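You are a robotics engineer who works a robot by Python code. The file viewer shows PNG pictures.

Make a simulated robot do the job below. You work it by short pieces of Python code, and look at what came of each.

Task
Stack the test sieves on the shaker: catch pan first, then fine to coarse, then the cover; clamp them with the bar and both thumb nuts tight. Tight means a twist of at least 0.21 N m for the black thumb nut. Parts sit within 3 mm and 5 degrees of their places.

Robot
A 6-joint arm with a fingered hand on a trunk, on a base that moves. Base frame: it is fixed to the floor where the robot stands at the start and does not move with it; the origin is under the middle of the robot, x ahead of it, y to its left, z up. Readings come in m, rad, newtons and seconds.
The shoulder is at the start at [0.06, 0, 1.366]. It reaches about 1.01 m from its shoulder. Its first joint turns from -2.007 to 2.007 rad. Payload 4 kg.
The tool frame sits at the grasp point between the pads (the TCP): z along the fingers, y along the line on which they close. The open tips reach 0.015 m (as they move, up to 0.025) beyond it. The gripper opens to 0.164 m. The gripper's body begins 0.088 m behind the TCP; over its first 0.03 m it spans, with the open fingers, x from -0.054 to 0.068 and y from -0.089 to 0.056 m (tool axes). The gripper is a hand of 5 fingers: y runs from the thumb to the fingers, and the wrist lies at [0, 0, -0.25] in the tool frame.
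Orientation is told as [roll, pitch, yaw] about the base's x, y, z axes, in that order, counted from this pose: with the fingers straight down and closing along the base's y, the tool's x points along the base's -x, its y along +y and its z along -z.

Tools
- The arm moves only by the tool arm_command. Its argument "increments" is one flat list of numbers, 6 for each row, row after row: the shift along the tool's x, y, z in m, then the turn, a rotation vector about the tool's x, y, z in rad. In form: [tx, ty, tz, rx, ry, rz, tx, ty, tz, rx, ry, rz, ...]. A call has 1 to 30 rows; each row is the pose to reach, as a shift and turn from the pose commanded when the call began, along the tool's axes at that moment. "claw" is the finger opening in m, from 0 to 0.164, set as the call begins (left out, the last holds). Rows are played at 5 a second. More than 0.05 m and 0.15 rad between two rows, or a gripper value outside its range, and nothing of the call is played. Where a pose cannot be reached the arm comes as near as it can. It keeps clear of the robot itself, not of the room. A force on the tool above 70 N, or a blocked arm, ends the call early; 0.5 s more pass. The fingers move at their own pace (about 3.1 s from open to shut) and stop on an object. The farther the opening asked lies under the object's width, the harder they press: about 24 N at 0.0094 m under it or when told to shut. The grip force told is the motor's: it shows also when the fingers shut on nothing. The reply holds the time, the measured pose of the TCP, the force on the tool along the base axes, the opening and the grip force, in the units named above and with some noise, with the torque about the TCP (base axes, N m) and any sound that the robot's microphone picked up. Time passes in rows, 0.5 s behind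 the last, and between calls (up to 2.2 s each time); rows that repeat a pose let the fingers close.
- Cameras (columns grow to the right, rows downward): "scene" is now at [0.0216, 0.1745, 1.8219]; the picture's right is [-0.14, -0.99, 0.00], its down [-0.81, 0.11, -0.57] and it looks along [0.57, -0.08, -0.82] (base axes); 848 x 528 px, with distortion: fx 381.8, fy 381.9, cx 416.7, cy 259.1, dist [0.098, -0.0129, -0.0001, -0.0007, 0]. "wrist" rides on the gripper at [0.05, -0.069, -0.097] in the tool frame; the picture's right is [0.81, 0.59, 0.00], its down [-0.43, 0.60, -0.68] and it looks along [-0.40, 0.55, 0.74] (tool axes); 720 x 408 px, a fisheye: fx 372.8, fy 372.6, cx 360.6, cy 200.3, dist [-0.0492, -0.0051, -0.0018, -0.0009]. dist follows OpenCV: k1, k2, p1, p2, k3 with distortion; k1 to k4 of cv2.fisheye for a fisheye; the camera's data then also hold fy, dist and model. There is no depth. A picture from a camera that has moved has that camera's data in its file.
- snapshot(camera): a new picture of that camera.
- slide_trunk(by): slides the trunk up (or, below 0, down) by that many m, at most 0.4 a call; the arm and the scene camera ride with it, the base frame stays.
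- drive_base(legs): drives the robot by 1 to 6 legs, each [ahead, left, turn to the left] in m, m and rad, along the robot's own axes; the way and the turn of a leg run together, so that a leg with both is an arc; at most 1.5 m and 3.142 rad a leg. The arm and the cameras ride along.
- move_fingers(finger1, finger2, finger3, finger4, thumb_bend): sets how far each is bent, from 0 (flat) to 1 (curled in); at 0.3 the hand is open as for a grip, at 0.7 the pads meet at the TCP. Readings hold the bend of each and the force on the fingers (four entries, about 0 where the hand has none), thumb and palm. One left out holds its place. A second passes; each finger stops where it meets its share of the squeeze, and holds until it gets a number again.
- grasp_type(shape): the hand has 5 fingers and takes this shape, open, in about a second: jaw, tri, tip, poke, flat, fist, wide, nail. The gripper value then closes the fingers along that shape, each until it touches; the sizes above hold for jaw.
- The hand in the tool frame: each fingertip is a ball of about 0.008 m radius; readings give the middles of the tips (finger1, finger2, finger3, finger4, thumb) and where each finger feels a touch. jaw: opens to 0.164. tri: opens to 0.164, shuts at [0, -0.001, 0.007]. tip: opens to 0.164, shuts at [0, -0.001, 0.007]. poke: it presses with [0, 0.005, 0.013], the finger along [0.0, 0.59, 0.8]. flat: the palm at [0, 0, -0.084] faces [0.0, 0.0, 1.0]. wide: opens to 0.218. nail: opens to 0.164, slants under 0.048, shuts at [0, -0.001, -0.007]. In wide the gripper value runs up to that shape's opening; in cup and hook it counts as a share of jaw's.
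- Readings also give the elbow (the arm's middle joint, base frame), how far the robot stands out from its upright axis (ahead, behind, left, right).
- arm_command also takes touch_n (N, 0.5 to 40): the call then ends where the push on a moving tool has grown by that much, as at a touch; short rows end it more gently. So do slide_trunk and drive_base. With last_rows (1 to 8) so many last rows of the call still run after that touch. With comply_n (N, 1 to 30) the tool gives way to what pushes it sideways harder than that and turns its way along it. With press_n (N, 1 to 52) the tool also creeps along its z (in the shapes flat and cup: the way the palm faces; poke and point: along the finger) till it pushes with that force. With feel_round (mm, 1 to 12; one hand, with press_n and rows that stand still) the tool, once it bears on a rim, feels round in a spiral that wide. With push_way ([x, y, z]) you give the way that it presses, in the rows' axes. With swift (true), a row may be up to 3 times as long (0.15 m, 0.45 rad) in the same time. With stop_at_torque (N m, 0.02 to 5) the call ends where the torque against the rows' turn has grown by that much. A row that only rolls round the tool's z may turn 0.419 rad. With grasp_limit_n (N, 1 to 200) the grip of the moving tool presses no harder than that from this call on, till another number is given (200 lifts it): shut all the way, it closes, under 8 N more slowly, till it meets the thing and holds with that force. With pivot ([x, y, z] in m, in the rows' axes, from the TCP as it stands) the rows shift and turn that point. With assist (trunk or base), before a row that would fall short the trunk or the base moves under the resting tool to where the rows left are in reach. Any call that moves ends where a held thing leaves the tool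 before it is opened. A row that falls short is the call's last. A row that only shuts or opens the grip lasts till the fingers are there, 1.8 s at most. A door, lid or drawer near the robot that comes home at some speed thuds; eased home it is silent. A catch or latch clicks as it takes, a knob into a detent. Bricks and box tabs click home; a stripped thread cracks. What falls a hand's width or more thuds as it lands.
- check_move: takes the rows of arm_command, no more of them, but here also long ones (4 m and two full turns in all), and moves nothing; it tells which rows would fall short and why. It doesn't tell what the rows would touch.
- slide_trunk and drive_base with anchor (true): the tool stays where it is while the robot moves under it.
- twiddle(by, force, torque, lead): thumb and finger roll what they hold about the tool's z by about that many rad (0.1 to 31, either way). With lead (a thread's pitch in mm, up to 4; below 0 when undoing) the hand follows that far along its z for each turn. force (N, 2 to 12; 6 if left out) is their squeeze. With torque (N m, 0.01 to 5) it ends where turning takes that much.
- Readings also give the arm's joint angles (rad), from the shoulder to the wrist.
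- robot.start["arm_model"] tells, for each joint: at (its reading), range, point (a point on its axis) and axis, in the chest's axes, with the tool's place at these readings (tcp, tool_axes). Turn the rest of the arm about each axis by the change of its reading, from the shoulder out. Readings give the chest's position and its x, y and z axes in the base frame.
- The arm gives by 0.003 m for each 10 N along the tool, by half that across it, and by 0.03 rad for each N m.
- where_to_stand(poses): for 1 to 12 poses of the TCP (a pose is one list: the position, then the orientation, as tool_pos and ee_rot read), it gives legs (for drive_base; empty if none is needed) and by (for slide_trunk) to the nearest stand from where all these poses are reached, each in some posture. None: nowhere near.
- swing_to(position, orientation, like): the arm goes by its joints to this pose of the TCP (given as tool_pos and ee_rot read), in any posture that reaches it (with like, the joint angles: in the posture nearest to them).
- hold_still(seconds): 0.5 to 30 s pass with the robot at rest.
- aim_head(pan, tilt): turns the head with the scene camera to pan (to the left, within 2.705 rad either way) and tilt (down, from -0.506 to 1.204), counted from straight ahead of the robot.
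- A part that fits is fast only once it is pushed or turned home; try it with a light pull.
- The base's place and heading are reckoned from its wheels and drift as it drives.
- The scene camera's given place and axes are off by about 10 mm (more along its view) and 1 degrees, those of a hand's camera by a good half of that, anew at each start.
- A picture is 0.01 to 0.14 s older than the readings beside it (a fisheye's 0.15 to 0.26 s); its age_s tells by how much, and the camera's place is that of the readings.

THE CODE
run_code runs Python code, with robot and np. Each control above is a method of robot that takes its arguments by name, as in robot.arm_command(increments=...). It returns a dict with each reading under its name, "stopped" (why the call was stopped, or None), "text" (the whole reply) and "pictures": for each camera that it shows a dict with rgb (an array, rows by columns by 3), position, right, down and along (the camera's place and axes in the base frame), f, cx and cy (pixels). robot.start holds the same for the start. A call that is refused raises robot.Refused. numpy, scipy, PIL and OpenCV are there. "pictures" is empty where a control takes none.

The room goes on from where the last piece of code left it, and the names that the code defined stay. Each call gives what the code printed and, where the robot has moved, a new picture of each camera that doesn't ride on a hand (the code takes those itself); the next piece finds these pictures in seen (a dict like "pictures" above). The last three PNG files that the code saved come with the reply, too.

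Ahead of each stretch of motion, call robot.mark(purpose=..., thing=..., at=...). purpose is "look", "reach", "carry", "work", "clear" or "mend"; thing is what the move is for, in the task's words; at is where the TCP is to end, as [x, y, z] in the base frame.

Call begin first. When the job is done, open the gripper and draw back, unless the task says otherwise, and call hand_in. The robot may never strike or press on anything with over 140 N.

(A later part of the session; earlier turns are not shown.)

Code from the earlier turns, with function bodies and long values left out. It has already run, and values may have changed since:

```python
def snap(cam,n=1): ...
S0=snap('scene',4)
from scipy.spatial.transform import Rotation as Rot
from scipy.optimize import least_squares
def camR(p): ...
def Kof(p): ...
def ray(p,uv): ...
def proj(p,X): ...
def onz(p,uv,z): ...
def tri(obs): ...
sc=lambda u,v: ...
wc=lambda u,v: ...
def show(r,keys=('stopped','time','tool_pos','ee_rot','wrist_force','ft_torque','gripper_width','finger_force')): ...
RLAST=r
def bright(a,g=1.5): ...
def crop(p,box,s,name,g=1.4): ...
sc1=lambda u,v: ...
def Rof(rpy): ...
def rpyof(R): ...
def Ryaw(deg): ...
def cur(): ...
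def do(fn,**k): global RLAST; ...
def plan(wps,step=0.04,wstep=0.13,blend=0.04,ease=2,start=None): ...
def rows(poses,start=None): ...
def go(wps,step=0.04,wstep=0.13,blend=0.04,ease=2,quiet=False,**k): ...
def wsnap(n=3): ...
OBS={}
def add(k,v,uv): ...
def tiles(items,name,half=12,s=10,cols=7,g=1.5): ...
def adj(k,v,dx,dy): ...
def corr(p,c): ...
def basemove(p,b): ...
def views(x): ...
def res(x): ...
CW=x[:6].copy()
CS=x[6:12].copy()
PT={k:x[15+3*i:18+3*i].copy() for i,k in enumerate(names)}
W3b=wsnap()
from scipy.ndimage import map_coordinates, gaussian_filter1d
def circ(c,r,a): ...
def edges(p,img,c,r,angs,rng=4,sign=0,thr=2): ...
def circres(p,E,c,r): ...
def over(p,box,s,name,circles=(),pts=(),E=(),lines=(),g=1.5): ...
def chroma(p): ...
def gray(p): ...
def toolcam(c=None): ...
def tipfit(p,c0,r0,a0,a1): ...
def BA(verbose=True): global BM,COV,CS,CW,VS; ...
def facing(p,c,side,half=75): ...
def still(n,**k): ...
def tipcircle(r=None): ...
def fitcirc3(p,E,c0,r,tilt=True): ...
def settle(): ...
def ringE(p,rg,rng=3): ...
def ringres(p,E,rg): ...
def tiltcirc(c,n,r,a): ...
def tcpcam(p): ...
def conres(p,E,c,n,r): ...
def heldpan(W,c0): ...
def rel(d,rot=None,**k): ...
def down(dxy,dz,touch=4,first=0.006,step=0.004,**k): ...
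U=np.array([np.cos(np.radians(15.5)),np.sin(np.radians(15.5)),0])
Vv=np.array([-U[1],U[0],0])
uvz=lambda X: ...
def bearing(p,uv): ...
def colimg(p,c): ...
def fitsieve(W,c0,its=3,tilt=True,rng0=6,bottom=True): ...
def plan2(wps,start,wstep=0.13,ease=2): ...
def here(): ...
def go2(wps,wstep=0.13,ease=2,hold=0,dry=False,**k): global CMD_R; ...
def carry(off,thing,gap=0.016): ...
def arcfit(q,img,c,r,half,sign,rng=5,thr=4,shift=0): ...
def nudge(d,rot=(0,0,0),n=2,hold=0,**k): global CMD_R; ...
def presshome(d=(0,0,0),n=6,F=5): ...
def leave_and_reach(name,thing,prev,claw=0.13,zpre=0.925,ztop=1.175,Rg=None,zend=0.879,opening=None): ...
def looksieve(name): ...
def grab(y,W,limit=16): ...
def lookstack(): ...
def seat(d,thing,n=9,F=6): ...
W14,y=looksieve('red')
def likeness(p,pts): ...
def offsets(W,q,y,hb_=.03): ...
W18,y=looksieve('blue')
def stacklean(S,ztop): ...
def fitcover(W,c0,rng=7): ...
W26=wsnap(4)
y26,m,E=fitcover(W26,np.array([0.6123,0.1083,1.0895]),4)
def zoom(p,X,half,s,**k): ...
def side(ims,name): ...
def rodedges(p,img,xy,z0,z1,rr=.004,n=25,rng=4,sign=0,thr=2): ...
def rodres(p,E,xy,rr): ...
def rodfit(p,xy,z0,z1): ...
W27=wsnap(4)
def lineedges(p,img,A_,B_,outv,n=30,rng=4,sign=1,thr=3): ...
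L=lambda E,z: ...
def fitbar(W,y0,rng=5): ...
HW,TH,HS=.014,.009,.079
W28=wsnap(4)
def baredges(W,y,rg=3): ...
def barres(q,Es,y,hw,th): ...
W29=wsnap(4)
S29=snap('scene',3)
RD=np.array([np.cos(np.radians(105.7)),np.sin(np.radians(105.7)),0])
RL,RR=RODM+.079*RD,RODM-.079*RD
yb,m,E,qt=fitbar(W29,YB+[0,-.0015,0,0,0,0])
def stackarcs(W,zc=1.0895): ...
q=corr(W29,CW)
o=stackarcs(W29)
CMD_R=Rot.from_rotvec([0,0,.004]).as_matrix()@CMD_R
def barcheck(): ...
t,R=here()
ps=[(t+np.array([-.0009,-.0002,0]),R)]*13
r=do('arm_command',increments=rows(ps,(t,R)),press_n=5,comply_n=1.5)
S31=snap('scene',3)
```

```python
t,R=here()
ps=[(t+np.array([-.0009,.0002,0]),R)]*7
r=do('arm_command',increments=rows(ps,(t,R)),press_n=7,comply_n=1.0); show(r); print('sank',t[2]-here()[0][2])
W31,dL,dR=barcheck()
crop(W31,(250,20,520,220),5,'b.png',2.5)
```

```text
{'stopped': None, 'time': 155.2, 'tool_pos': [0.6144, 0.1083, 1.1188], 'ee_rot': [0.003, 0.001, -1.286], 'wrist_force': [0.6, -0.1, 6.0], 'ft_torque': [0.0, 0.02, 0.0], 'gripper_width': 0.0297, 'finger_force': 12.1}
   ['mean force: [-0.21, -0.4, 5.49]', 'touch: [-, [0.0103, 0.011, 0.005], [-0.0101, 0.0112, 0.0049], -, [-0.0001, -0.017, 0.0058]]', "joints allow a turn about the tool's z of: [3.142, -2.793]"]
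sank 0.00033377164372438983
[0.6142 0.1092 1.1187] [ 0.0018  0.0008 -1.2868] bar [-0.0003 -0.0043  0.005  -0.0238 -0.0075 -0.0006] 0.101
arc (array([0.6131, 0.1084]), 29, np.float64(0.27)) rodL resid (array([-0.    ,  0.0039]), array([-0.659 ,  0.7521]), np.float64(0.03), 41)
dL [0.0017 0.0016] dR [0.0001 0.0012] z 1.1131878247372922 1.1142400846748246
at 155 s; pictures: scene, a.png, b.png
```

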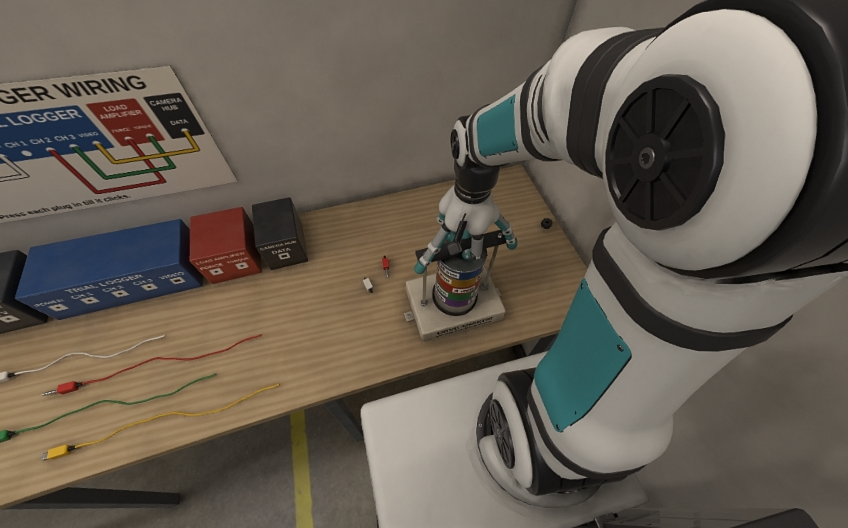

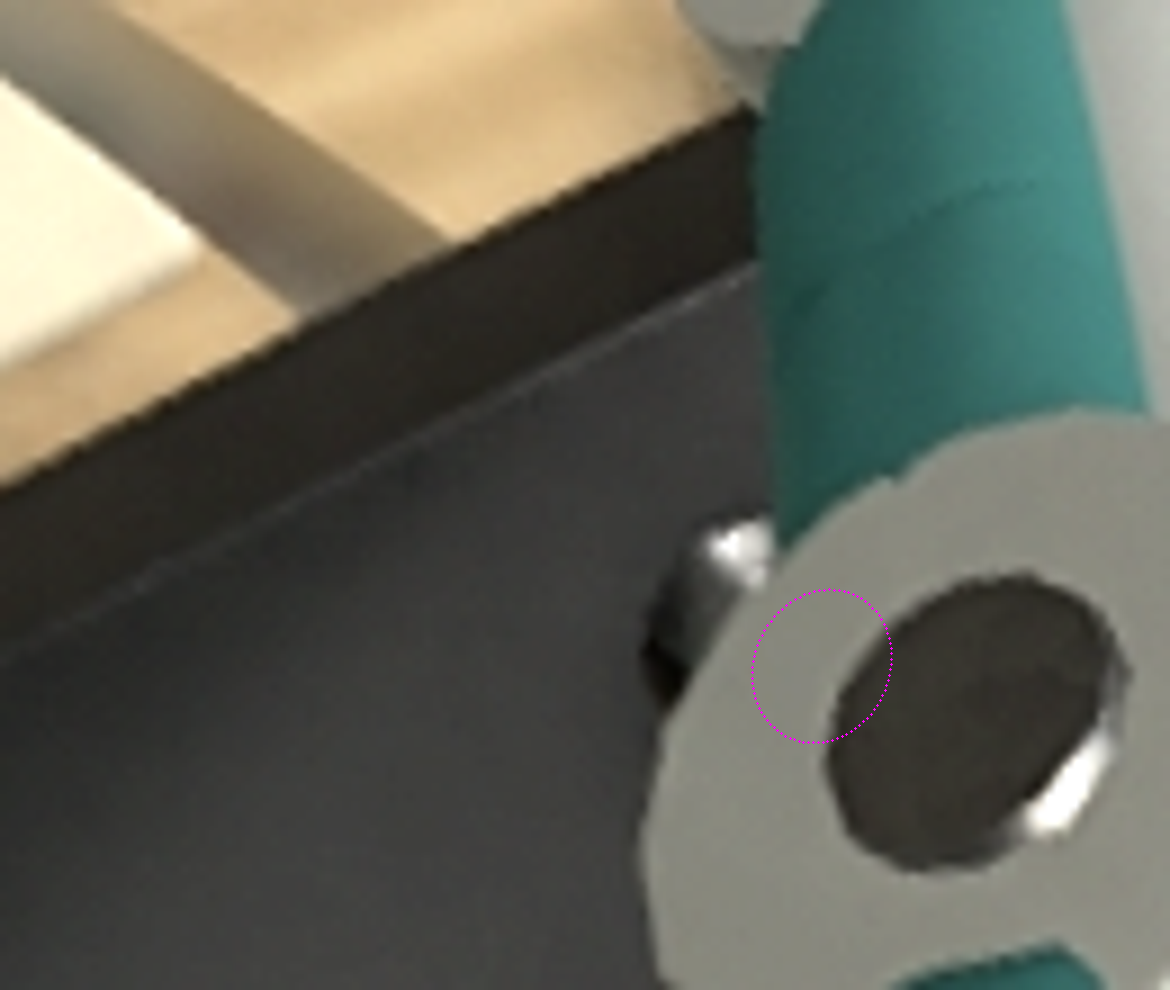

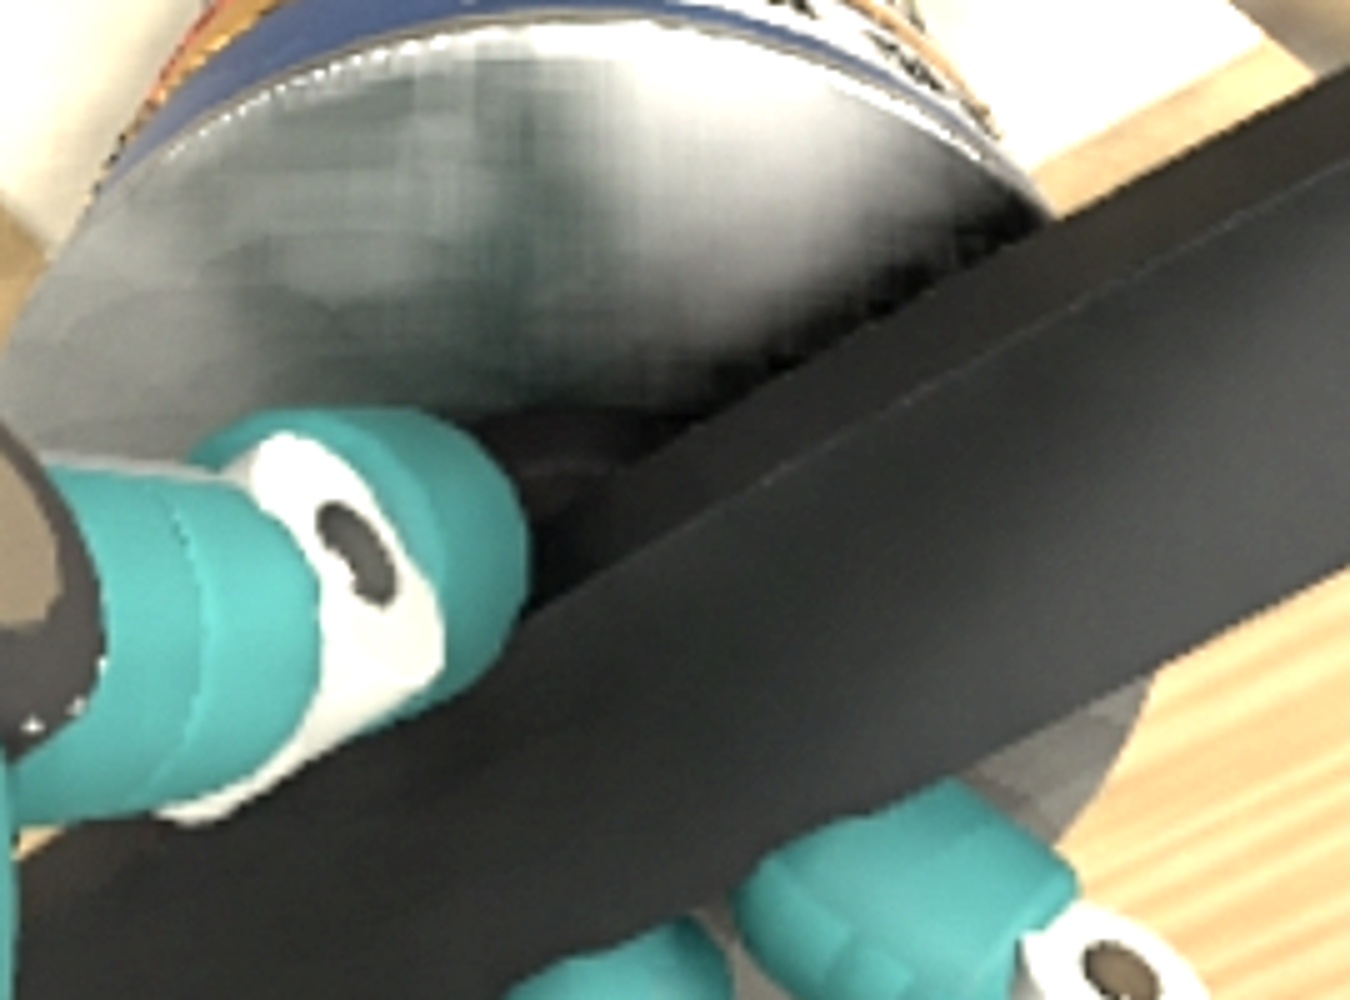

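```python
def coverz(W):
    q=corr(W,CW); t,R=tcpcam(W); y=np.array([.6128,.1085,1.0895]); C=chroma(W); G=gray(W)
    for it in range(2):
        a0=np.arctan2(y[1]-q['position'][1],y[0]-q['position'][0])
        E=np.vstack([edges(q,C,y,.05,a0+np.radians(np.linspace(52,72,12)),6,1,4),edges(q,C,y,.05,a0+np.radians(np.linspace(-125,-105,12)),6,1,3),edges(q,G,y,.05,a0+np.radians(np.linspace(125,140,8)),5,1,3),edges(q,G,y,.05,a0+np.radians(np.linspace(-200,-160,14)),4,-1,8)])
        f=least_squares(lambda u:conres(q,E,u,[0,0,1],.05),y,loss='soft_l1',f_scale=.15,x_scale=.001); y=f.x
    return y,R.T@(y-t),np.median(abs(f.fun)),E,q
y_,o_,m,E,q=coverz(W31); print(y_,o_,m)
over(q,(230,0,520,260),4,'a.png',[(y_,.05),(y_+[0,0,.009],.02),(y_,.02)],E=E,g=2)
```

```text
[0.613  0.1084 1.0893] [-0.0004 -0.0014  0.0294] 0.08565423502479574
at 155 s; pictures: a.png
```

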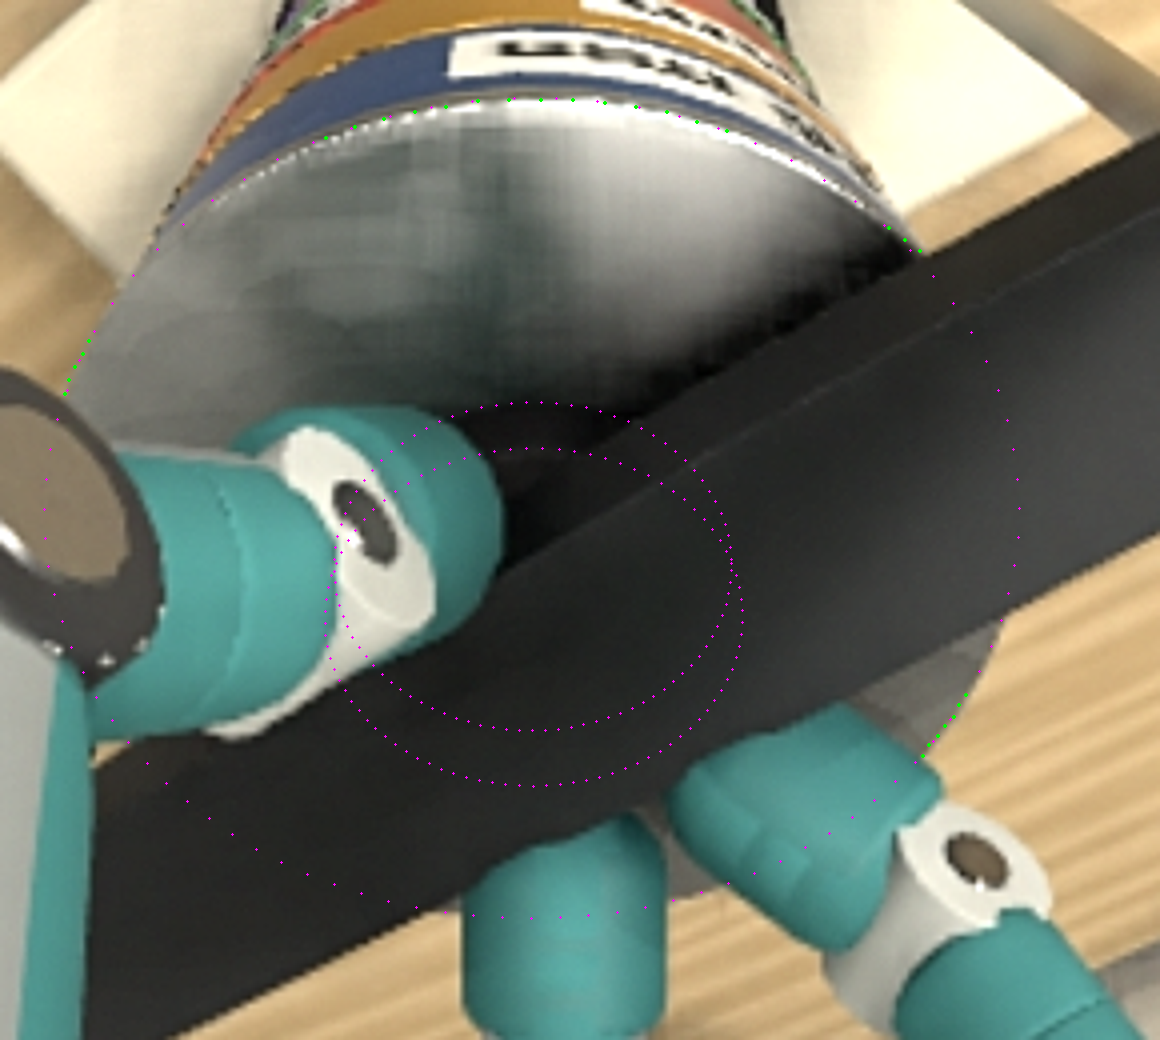

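```python
vw={'W3b':(corr(W3b,CW),[wc(922,740),wc(928,800)]),'W2':(VS['W2'],[wc(470,580),wc(455,650)]),'W26':(corr(W26,CW),[wc(656,640),wc(650,780)]),'W18':(corr(W18,CW),[wc(685,680),wc(685,780)]),
    'W27':(corr(W27,CW),[wc(1362,585),wc(1400,665)]),'S1':(VS['S1'],[(560,45),(535,140)]),'S0':(VS['S0'],[(485,30),(470,140)])}
c0=1.056*U-0.457*Vv
def vline(p,xy,uvs,rng=7):
    o=np.array(p['position']); zs=[]
    for uv in uvs:
        d=ray(p,uv); s=np.linalg.norm(xy[:2]-o[:2])/np.linalg.norm(d[:2]); zs.append(o[2]+d[2]*s)
    X=np.linspace([*xy[:2],zs[0]],[*xy[:2],zs[1]],30); d=(xy[:2]-o[:2]); d/=np.linalg.norm(d); n=np.array([-d[1],d[0],0])
    offs=np.arange(-.03,.03,.0005); G=gray(p)
    pr=np.array([np.mean(map_coordinates(G,proj(p,X+k*n)[:,::-1].T,order=1)) for k in offs]); 
    pr2=gaussian_filter1d(pr,2)-gaussian_filter1d(pr,12); i=np.argmin(pr2[8:-8])+8
    return xy[:2]+offs[i]*n[:2],d,offs[i],pr2[i]
ls=[]
for k,(p,uvs) in vw.items():
    a=vline(p,c0,uvs); print(k,a[1],round(a[2],4),round(a[3],1)); ls.append(a[:2])
Aa=sum(np.eye(2)-np.outer(d,d) for o,d in ls); bb=sum((np.eye(2)-np.outer(d,d))@o for o,d in ls); wc_=np.linalg.solve(Aa,bb); print('corner',uvz(np.r_[wc_,0]),[round(np.cross(np.r_[wc_-o,0],np.r_[d,0])[2],4) for o,d in ls])
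print('skirting',uvz(onz(VS['S0'],(522,398),0)),uvz(onz(VS['S0'],(478,325),0)))
print('table',uvz(PT['tablecorner']),uvz(PT['tblback']))
nA=tri([(corr(W26,CW),wc(796,508)),(VS['S1'],sc1(884,105)),(corr(W14,CW),wc(588,705))]); nB=tri([(corr(W26,CW),wc(496,455)),(VS['W3b'],OBS['nutBh']['W3b']),(corr(W27,CW),wc(815,727))])
print(nA,uvz(nA[0])); print(nB,uvz(nB[0]))
a,_=zoom(corr(W28,CW),PT['nutBh'],28,12); b,_=zoom(VS['W2'],PT['nutBh'],28,12); side([a,b],'a.png')
crop(S0,(440,270,560,420),6,'b.png',2.2)
```

```text
W3b [ 0.996  -0.0891] -0.001 -13.1
W2 [0.9999 0.0149] -0.0005 -13.6
W26 [ 0.8975 -0.4411] -0.0035 -8.1
W18 [ 0.9182 -0.3962] 0.0055 -5.2
W27 [ 0.605  -0.7962] -0.005 -11.0
S1 [ 0.935  -0.3547] -0.0005 -6.6
S0 [ 0.9575 -0.2883] 0.0005 -6.9
corner [ 1.0519 -0.4547  0.    ] [np.float64(-0.0017), np.float64(-0.0016), np.float64(-0.0024), np.float64(0.0063), np.float64(-0.002), np.float64(0.0001), np.float64(0.0008)]
skirting [ 0.3489 -0.4699  0.    ] [ 0.7469 -0.459   0.    ]
table [ 0.485  -0.4362  0.8441] [ 1.0304 -0.4348  0.8492]
(array([1.0028, 0.0289, 0.8655]), [array([0.5, 0.1]), array([0.3, 0.2]), array([0.3, 0.1])]) [ 0.974  -0.2401  0.8655]
(array([ 0.8577, -0.1724,  0.8659]), [array([0.1, 0.4]), array([-0.2, -0.6]), array([-0.2,  0. ])]) [ 0.7805 -0.3954  0.8659]
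at 155 s; pictures: a.png, b.png
```

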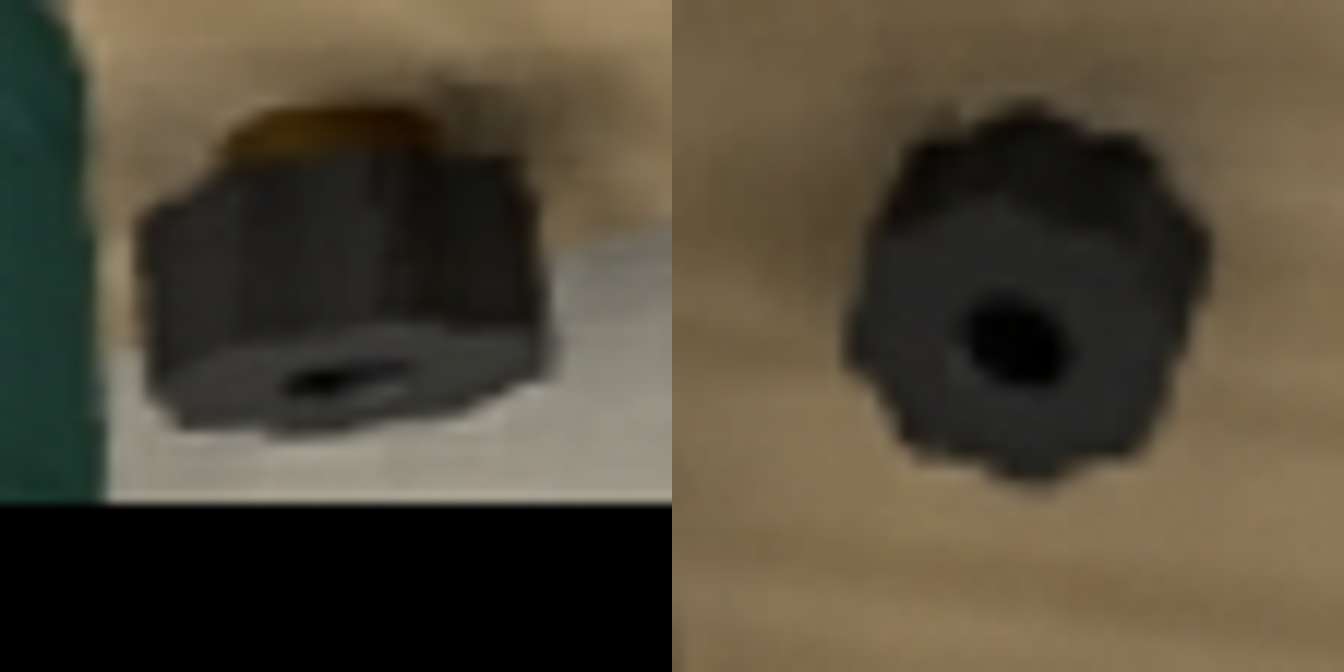

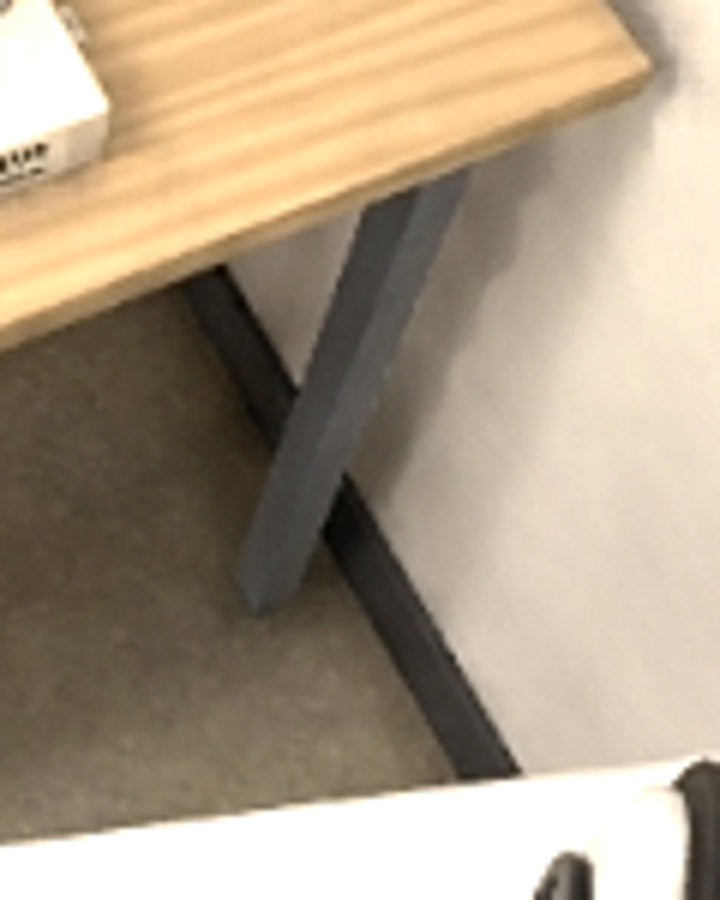

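```python
qt=toolcam(CW)
def onplane(uv,ang,offs):
    e=np.array([np.cos(np.radians(ang)),np.sin(np.radians(ang)),0]); n=np.array([-e[1],e[0],0]); o=qt['position']; d=ray(qt,uv)
    k=np.sign(o@n)*offs; X=o+d*(k-o@n)/(d@n); return round(X@e,4),round(X[2],4)
print('w=.049 f2 DIP',onplane(wc(1006,438),54,.010),'PIP',onplane(wc(1104,582),54,.011))
print('w=.049 thumb DIP',onplane(wc(598,214),270,.010),'PIP',onplane(wc(427,210),270,.011),'PIP outer',onplane(wc(330,200),270,.008),onplane(wc(263,290),270,-.0))
print('w=.03 thumb DIP',onplane(wc(645,260),270,.010),'PIP',onplane(wc(483,248),270,.011))
print('f1 open PIP',onplane(wc(1185,155),-18,.011),'rim',onplane(wc(1185,88),-18,.011),onplane(wc(1262,155),-18,.011),onplane(wc(1112,180),-18,.011))
q=corr(S29,CS); t,R=tcpcam(W29)
over(q,(425,165,510,260),11,'a.png',[(t+[0,0,.095],.045),(t+[0,0,.095],.056),(t+[0,0,.04],.06)])
```

```text
w=.049 f2 DIP (np.float64(0.0476), np.float64(-0.0074)) PIP (np.float64(0.0585), np.float64(-0.0381))
w=.049 thumb DIP (np.float64(0.0433), np.float64(-0.0124)) PIP (np.float64(0.0622), np.float64(-0.0394)) PIP outer (np.float64(0.0697), np.float64(-0.0439)) (np.float64(0.0693), np.float64(-0.0493))
w=.03 thumb DIP (np.float64(0.0341), np.float64(-0.0118)) PIP (np.float64(0.0556), np.float64(-0.0376))
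f1 open PIP (np.float64(0.0747), np.float64(-0.0471)) rim (np.float64(0.0798), np.float64(-0.0408)) (np.float64(0.0793), np.float64(-0.0534)) (np.float64(0.0684), np.float64(-0.0426))
at 155 s; pictures: a.png
```

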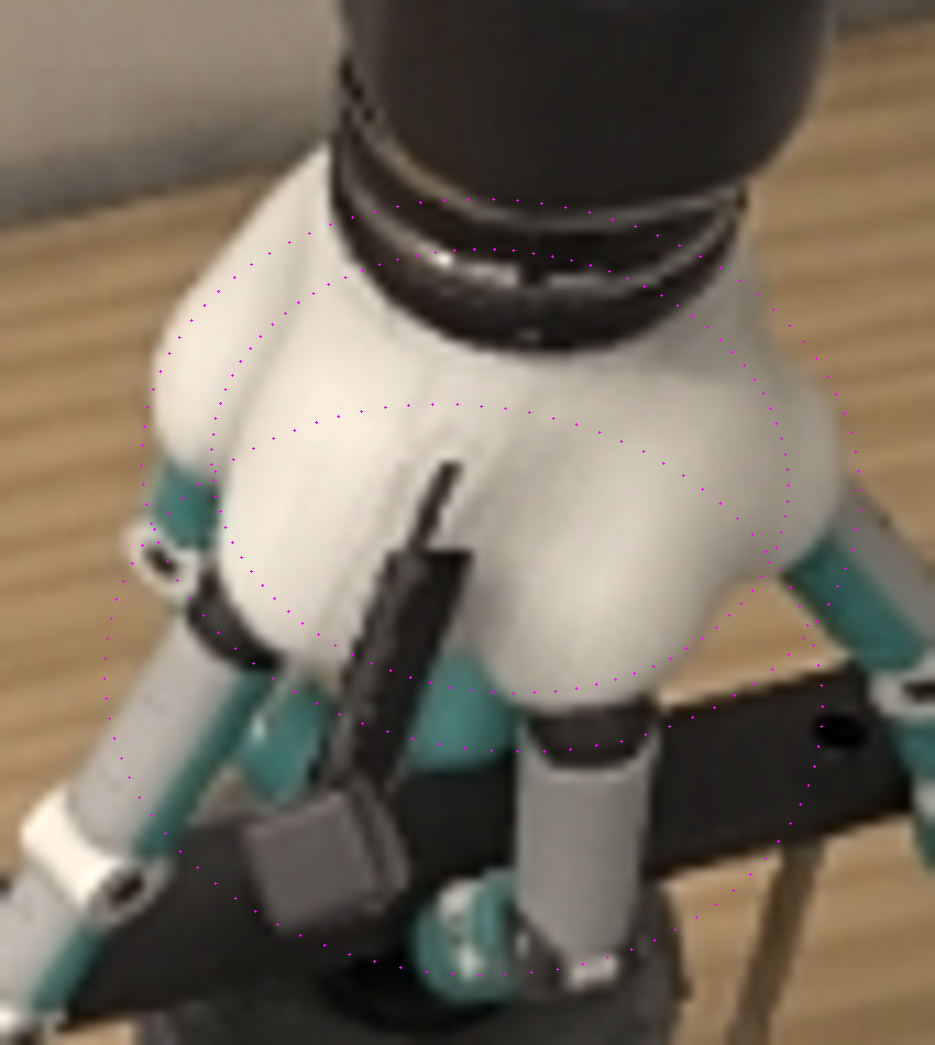

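```python
robot.mark(purpose='clear',thing='bar',at=[0.614,0.109,1.165])
r=do('grasp_type',shape='tip'); print(r['text'])
W32=wsnap(4); S32=snap('scene',3); q=corr(W32,CW); t,R=tcpcam(W32); print(t,rpyof(R))
over(q,(0,0,720,408),2,'a.png',g=1.6)
crop(S32,(395,170,545,330),6,'b.png')
```

```text
time: 156.1
tool_pos: [0.6132, 0.1081, 1.1153]
ee_rot: [0.001, 0.001, -1.286]
wrist_force: [0.1, -1.0, 1.1]
ft_torque: [0.0, 0.01, 0.02]
gripper_width: 0.1526
finger_force: 0.1
shape: tip
bend: [0.02, 0.32, 0.31, 0.03, 0.33]
finger forces: [0.0, 0.0, 0.0, 0.0, 0.0, 0.0]
fingertips: [[0.1104, -0.036, -0.0074], [0.0512, 0.07, 0.0082], [-0.0503, 0.0718, 0.0069], [-0.1107, -0.0365, -0.0105], [0.0004, -0.0878, 0.0071]]
joint angles: [0.103, 0.023, 0.0, 2.34, 0.002, 0.777, -0.129]
elbow: [0.308, 0.0585, 1.6263]
trunk travel left (down, up): [-0.804, 0.186]
robot x, y, heading: [0.1996, 0.0379, 0.261]
stands out: [0.502, 0.33, 0.308, 0.308]
chest position: [0.2018, 0.0389, 1.2755]
chest axes: [[0.9667, 0.2558, -0.0007], [-0.2558, 0.9667, -0.0007], [0.0004, 0.0009, 1.0]]
head pan, tilt: [-0.278, 1.002]
[0.6134 0.1092 1.1171] [-0.0008 -0.0002 -1.2871]
at 156 s; pictures: scene, a.png, b.png
```

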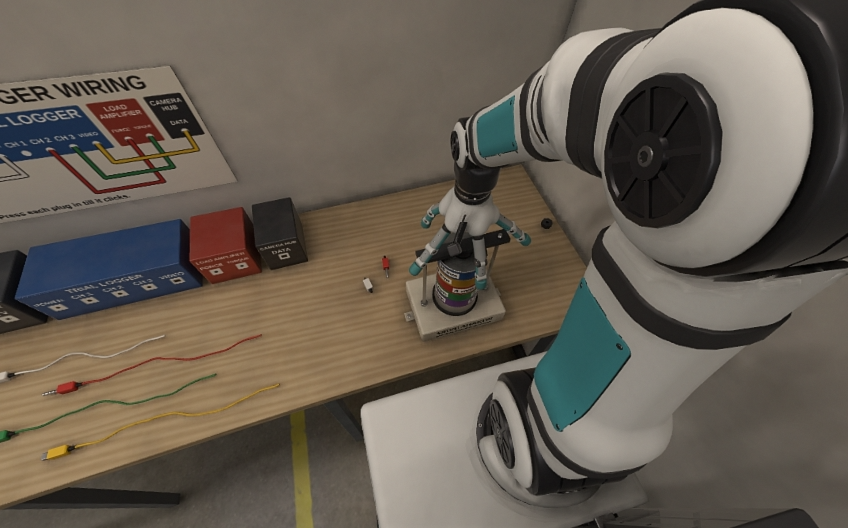

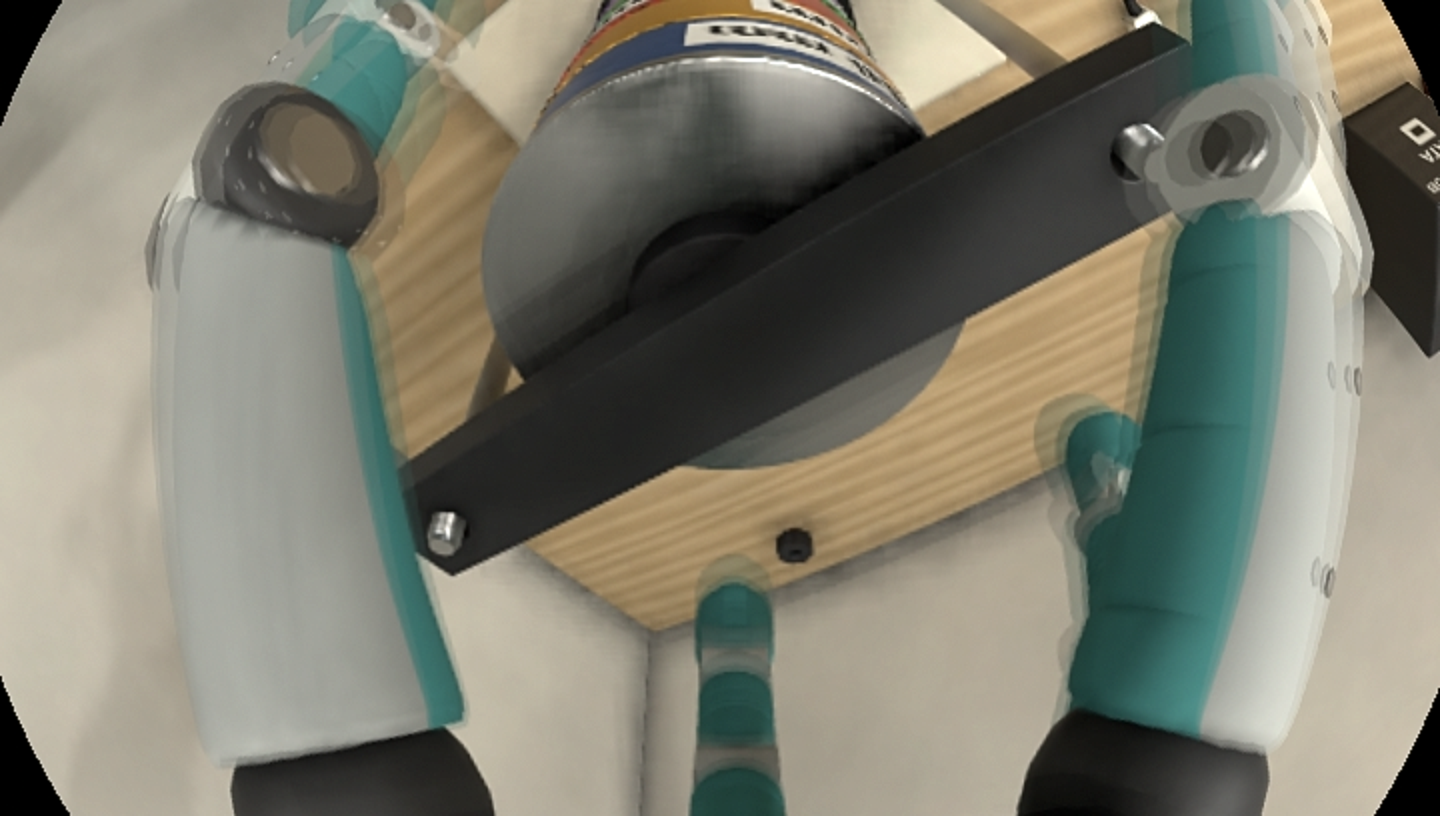

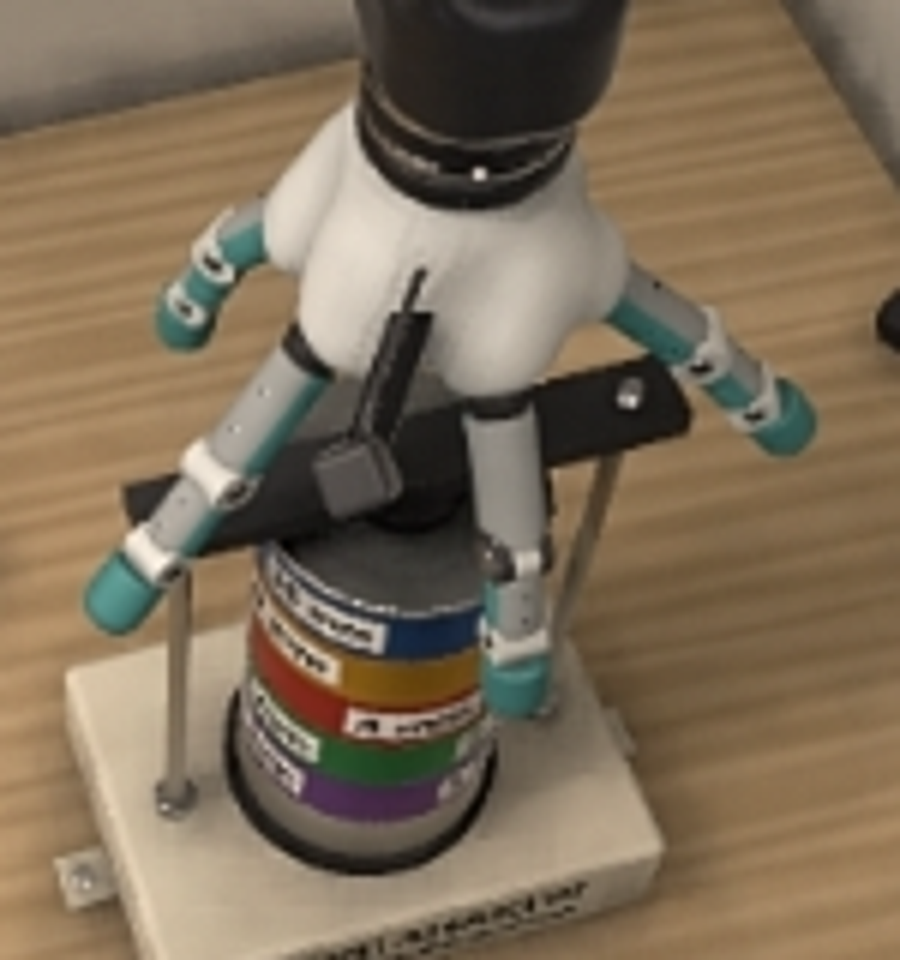

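```python
W32=wsnap(4); q=corr(W32,CW); t,R=tcpcam(W32); print(t,rpyof(R))
y_,o_,m,E,_=coverz(W32); print('cover',y_,o_,m)
mid=y_[:2]-[.0016,-.0008]; rf=rodfit(q,mid+.079*RD[:2],1.04,1.082); print(rf[:4])
zs=[zoom(q,np.r_[mid+s*.079*RD[:2],1.113],25,14,circles=[(np.r_[mid+s*.079*RD[:2],1.1174],.003),(np.r_[mid+s*.079*RD[:2],1.110],.005)],g=2) for s in(-1,1)]; side([z[0] for z in zs],'a.png'); print([z[1] for z in zs])
G=gray(W32); ex_=RD; ey_=np.array([RD[1],-RD[0],0])
for z in(1.108,1.110,1.112):
    b0=np.r_[mid,z]
    Ef=np.vstack([lineedges(q,G,b0+.045*ex_+.014*ey_,b0+.072*ex_+.014*ey_,ey_,15,7,0),lineedges(q,G,b0-.085*ex_+.014*ey_,b0-.045*ex_+.014*ey_,ey_,15,7,0)])
    En=lineedges(q,G,b0+.01*ex_-.014*ey_,b0+.08*ex_-.014*ey_,-ey_,20,7,-1,1); Eb=lineedges(q,G,b0+.058*ex_-.014*ey_-[0,0,.011],b0+.09*ex_-.014*ey_-[0,0,.011],-ey_,20,7,0)
    M=np.c_[ex_,ey_]
    a,b,c=[(onz(q,E_,zz)-b0)@M for E_,zz in((Ef,z),(En,z),(Eb,1.099))]
    print(z,np.polyfit(a[:,0],a[:,1],1),np.median(b[:,1]),np.median(c[:,1]))
```

```text
[0.6134 0.1092 1.1171] [-0.0008 -0.0002 -1.2871]
cover [0.6129 0.1084 1.0901] [-0.0006 -0.0007  0.027 ] 0.10297941321381343
(array([0.0001, 0.0039]), array([-0.6529,  0.7574]), np.float64(0.04), 43)
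[(199, 236, 249, 286), (542, 47, 592, 97)]
Traceback (most recent call last):
  File "code77", line 12, in <module>
    a,b,c=[(onz(q,E_,zz)-b0)@M for E_,zz in((Ef,z),(En,z),(Eb,1.099))]
            ~~~^^^^^^^^^
  File "code3", line 27, in onz
    d=ray(p,uv); o=np.array(p['position'])
  File "code3", line 12, in ray
    n=n.reshape(-1,2); d=np.c_[n,np.ones(len(n))]@camR(p).T
      ^^^^^^^^^
AttributeError: 'NoneType' object has no attribute 'reshape'
at 156 s; pictures: a.png
```

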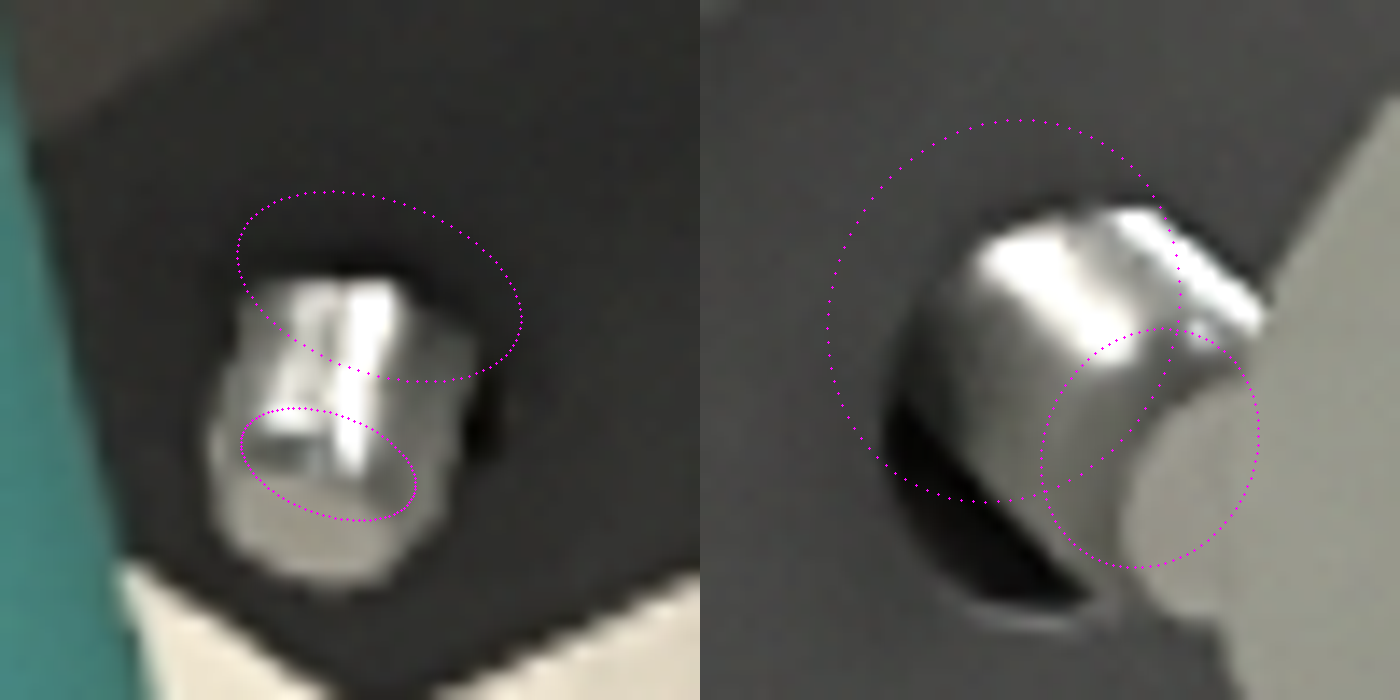

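```python
PT['nutB']=nB[0]; PT['nutA']=nA[0]; RODZ=0.030; COV=y_.copy()
Rn_B=Ryaw(15.5-180); t,R=here(); CMD_R=Ryaw(-73.7)
g=PT['nutB']+0.009*Vv; g[2]=0.90
w=[(np.r_[t[:2],1.16],None,.03,.02),(0.73*U-0.21*Vv+[0,0,1.16],Ryaw(-112),.04,.04),(g+0.03*Vv+[0,0,.08],Rn_B,.04,.035),(g,None,.025,0)]
ps,txt=go2(w,dry=True,wstep=.14); print(len(ps),txt.split('\n')[0])
HP=np.array([[.121,-.039,0],[-.121,-.039,0],[0.05,.06,-.04],[-.05,.06,-.04],[0,-.075,-.04],[.058,-.08,-.097]])
for p_,R_ in ps:
    X=p_+HP@R_.T; print(uvz(p_),'wall',round((X@Vv).min()+.455,3),'bar end',round(np.linalg.norm(X[:,:2]-(RR-.016*RD)[:2],axis=1).min(),3))
robot.mark(purpose='reach',thing='thumb nut',at=[*PT['nutB'][:2],0.871])
go2(w,wstep=.14,claw=0.042); settle(); print(RLAST['fingertips'],RLAST['bend'])
W33=wsnap(4); q=corr(W33,CW); t,R=tcpcam(W33); print(t,rpyof(R))
over(q,(0,0,720,408),2,'a.png',[(PT['nutB'],.015)])
```

```text
18 every row is in reach
[ 0.6203 -0.0587  1.1289] wall 0.275 bar end 0.046
[ 0.6211 -0.0598  1.1515] wall 0.274 bar end 0.046
[ 0.6373 -0.0821  1.16  ] wall 0.256 bar end 0.057
[ 0.6599 -0.1133  1.16  ] wall 0.233 bar end 0.063
[ 0.6826 -0.1446  1.16  ] wall 0.211 bar end 0.034
[ 0.7052 -0.1758  1.16  ] wall 0.192 bar end 0.024
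[ 0.7243 -0.2049  1.1537] wall 0.174 bar end 0.046
[ 0.7367 -0.2299  1.1352] wall 0.147 bar end 0.07
[ 0.7445 -0.252   1.1083] wall 0.125 bar end 0.09
[ 0.7521 -0.274   1.0812] wall 0.104 bar end 0.112
[ 0.7597 -0.2961  1.0541] wall 0.085 bar end 0.136
[ 0.7673 -0.3181  1.027 ] wall 0.067 bar end 0.159
[ 0.7742 -0.3391  1.0002] wall 0.051 bar end 0.164
[ 0.7787 -0.3555  0.9748] wall 0.039 bar end 0.17
[ 0.7804 -0.3673  0.9508] wall 0.028 bar end 0.182
[ 0.7805 -0.376   0.9277] wall 0.019 bar end 0.19
[ 0.7805 -0.3829  0.9092] wall 0.012 bar end 0.197
[ 0.7805 -0.3864  0.9   ] wall 0.009 bar end 0.2
{'stopped': None, 'time': 161.0, 'tool_pos': [0.8542, -0.1628, 0.8977], 'ee_rot': [-0.008, 0.002, -2.869], 'wrist_force': [0.0, -0.9, 0.8], 'ft_torque': [-0.02, -0.01, -0.01], 'gripper_width': 0.0426, 'finger_force': 0.0}
   ["joints allow a turn about the tool's z of: [1.92, -3.84]"]
[[0.1127, -0.0366, -0.011], [0.0164, 0.0236, 0.0065], [-0.0173, 0.0231, 0.0072], [-0.1127, -0.036, -0.0108], [0.0, -0.0292, 0.0067]] [0.0, 0.6, 0.6, 0.0, 0.6]
[ 0.856  -0.1619  0.8994] [-0.0074  0.0017 -2.8711]
at 162 s; pictures: scene, a.png
```

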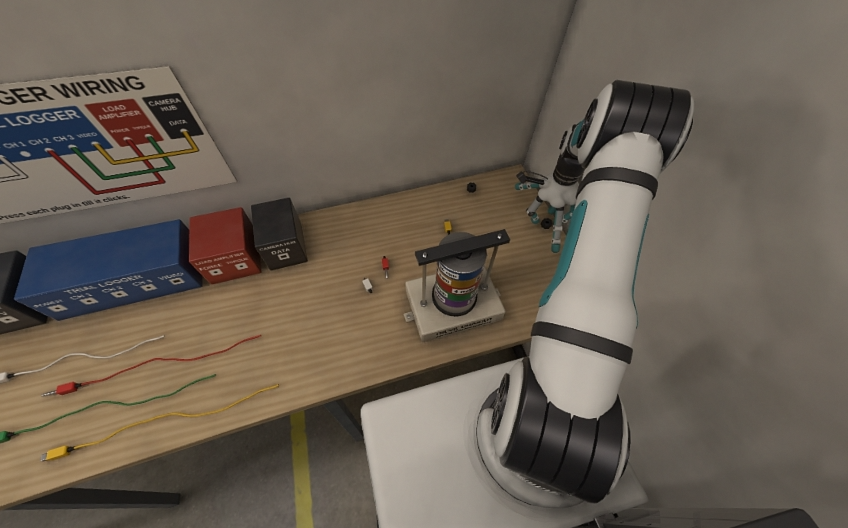

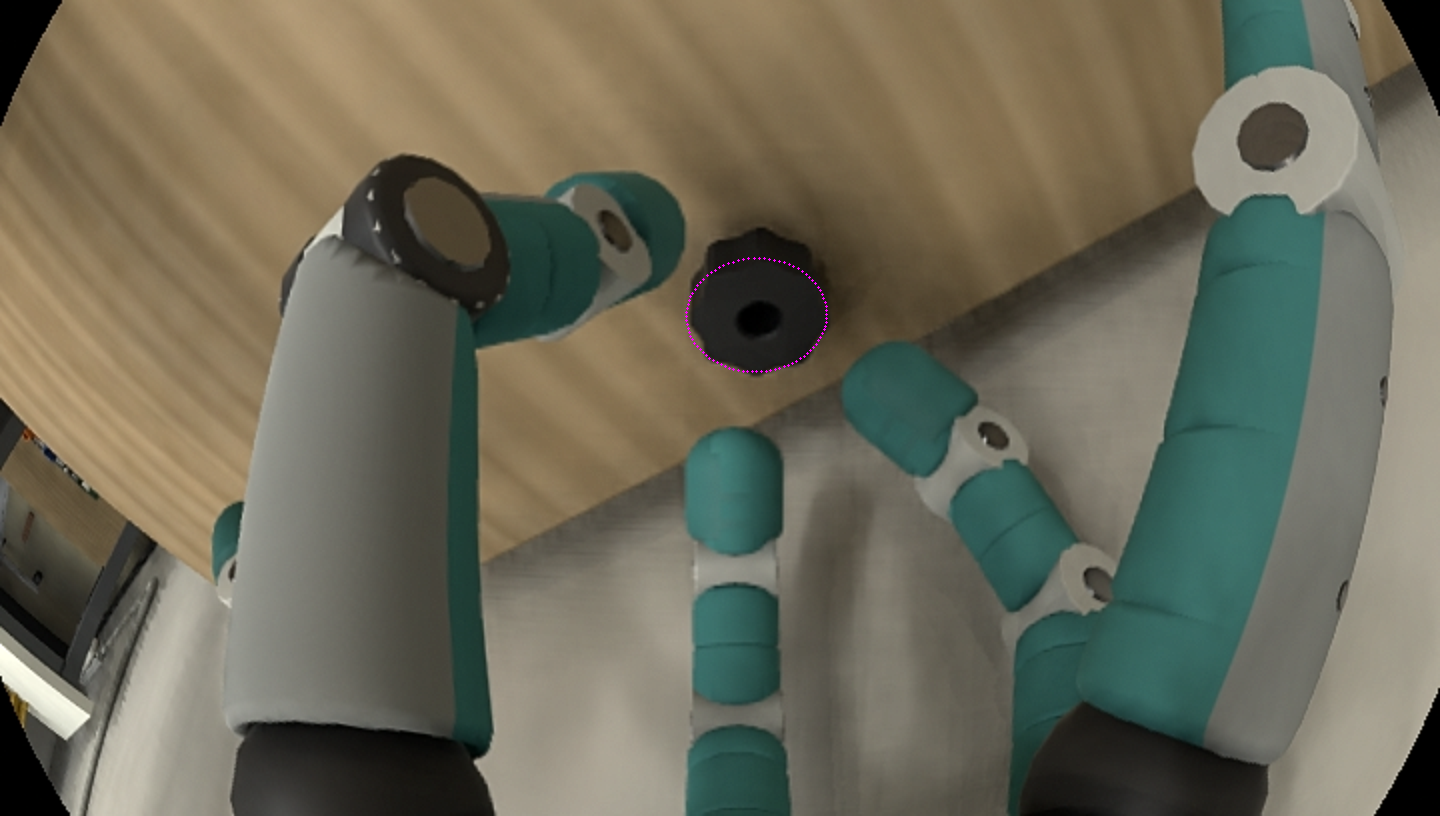

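```python
def fitnut(W,c0,fixz=None,rng=6):
    """top centre from the hole's edge (r fitted); outline gives the height when fixz is None"""
    q=corr(W,CW); G=gray(W); c=np.array(c0,float)
    for it in range(3):
        E=edges(q,G,c,.0045,np.linspace(0,6.283,36,endpoint=False),rng if it==0 else 2.5,1,1.2)
        f=least_squares(lambda u:circres(q,E,[u[0],u[1],c[2]],u[2]),[c[0],c[1],.0045],loss='soft_l1',f_scale=.3,x_scale=.001); c[:2]=f.x[:2]
    return c,f.x[2],round(np.median(abs(f.fun)),2),E,q
c,rh,m,E,q=fitnut(W33,PT['nutB']); t,R=tcpcam(W33); print(c,rh,m,R.T@(c-t))
a,_=zoom(q,c,50,7,circles=[(c,.015),(c-[0,0,.013],.015)],E=E,g=2.5)
g=c-Rn_B@np.array([0.0004,.0035,0]); g[2]=0.870; d=g-t
r=go2([(t+np.array([d[0],d[1],d[2]*.35]),Rn_B,.005,.004),(g,None,.005,0)],ease=0,touch_n=4); print(r['finger forces'])
W34=wsnap(3); t,R=tcpcam(W34); c2,rh,m,E,q=fitnut(W34,c); print(t,c2,rh,m,R.T@(c2-t))
b,_=zoom(q,c2,70,5,circles=[(c2,.015)],E=E,g=2.5); side([a,b],'a.png')
```

```text
[ 0.858  -0.1726  0.8659] 0.004660813311794492 0.29 [-0.001   0.011   0.0334]
{'stopped': None, 'time': 163.3, 'tool_pos': [0.853, -0.171, 0.8691], 'ee_rot': [-0.008, 0.0, -2.869], 'wrist_force': [0.2, -0.9, 0.3], 'ft_torque': [0.02, -0.01, 0.04], 'gripper_width': 0.0426, 'finger_force': 0.1}
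   ["joints allow a turn about the tool's z of: [2.094, -3.84]"]
[0.0, 0.1, 0.1, 0.1, 0.1, 0.0]
[ 0.8547 -0.1695  0.8698] [ 0.8578 -0.169   0.8659] 0.004374198529396195 0.22 [0.003  0.0004 0.0039]
at 163 s; pictures: scene, a.png
```

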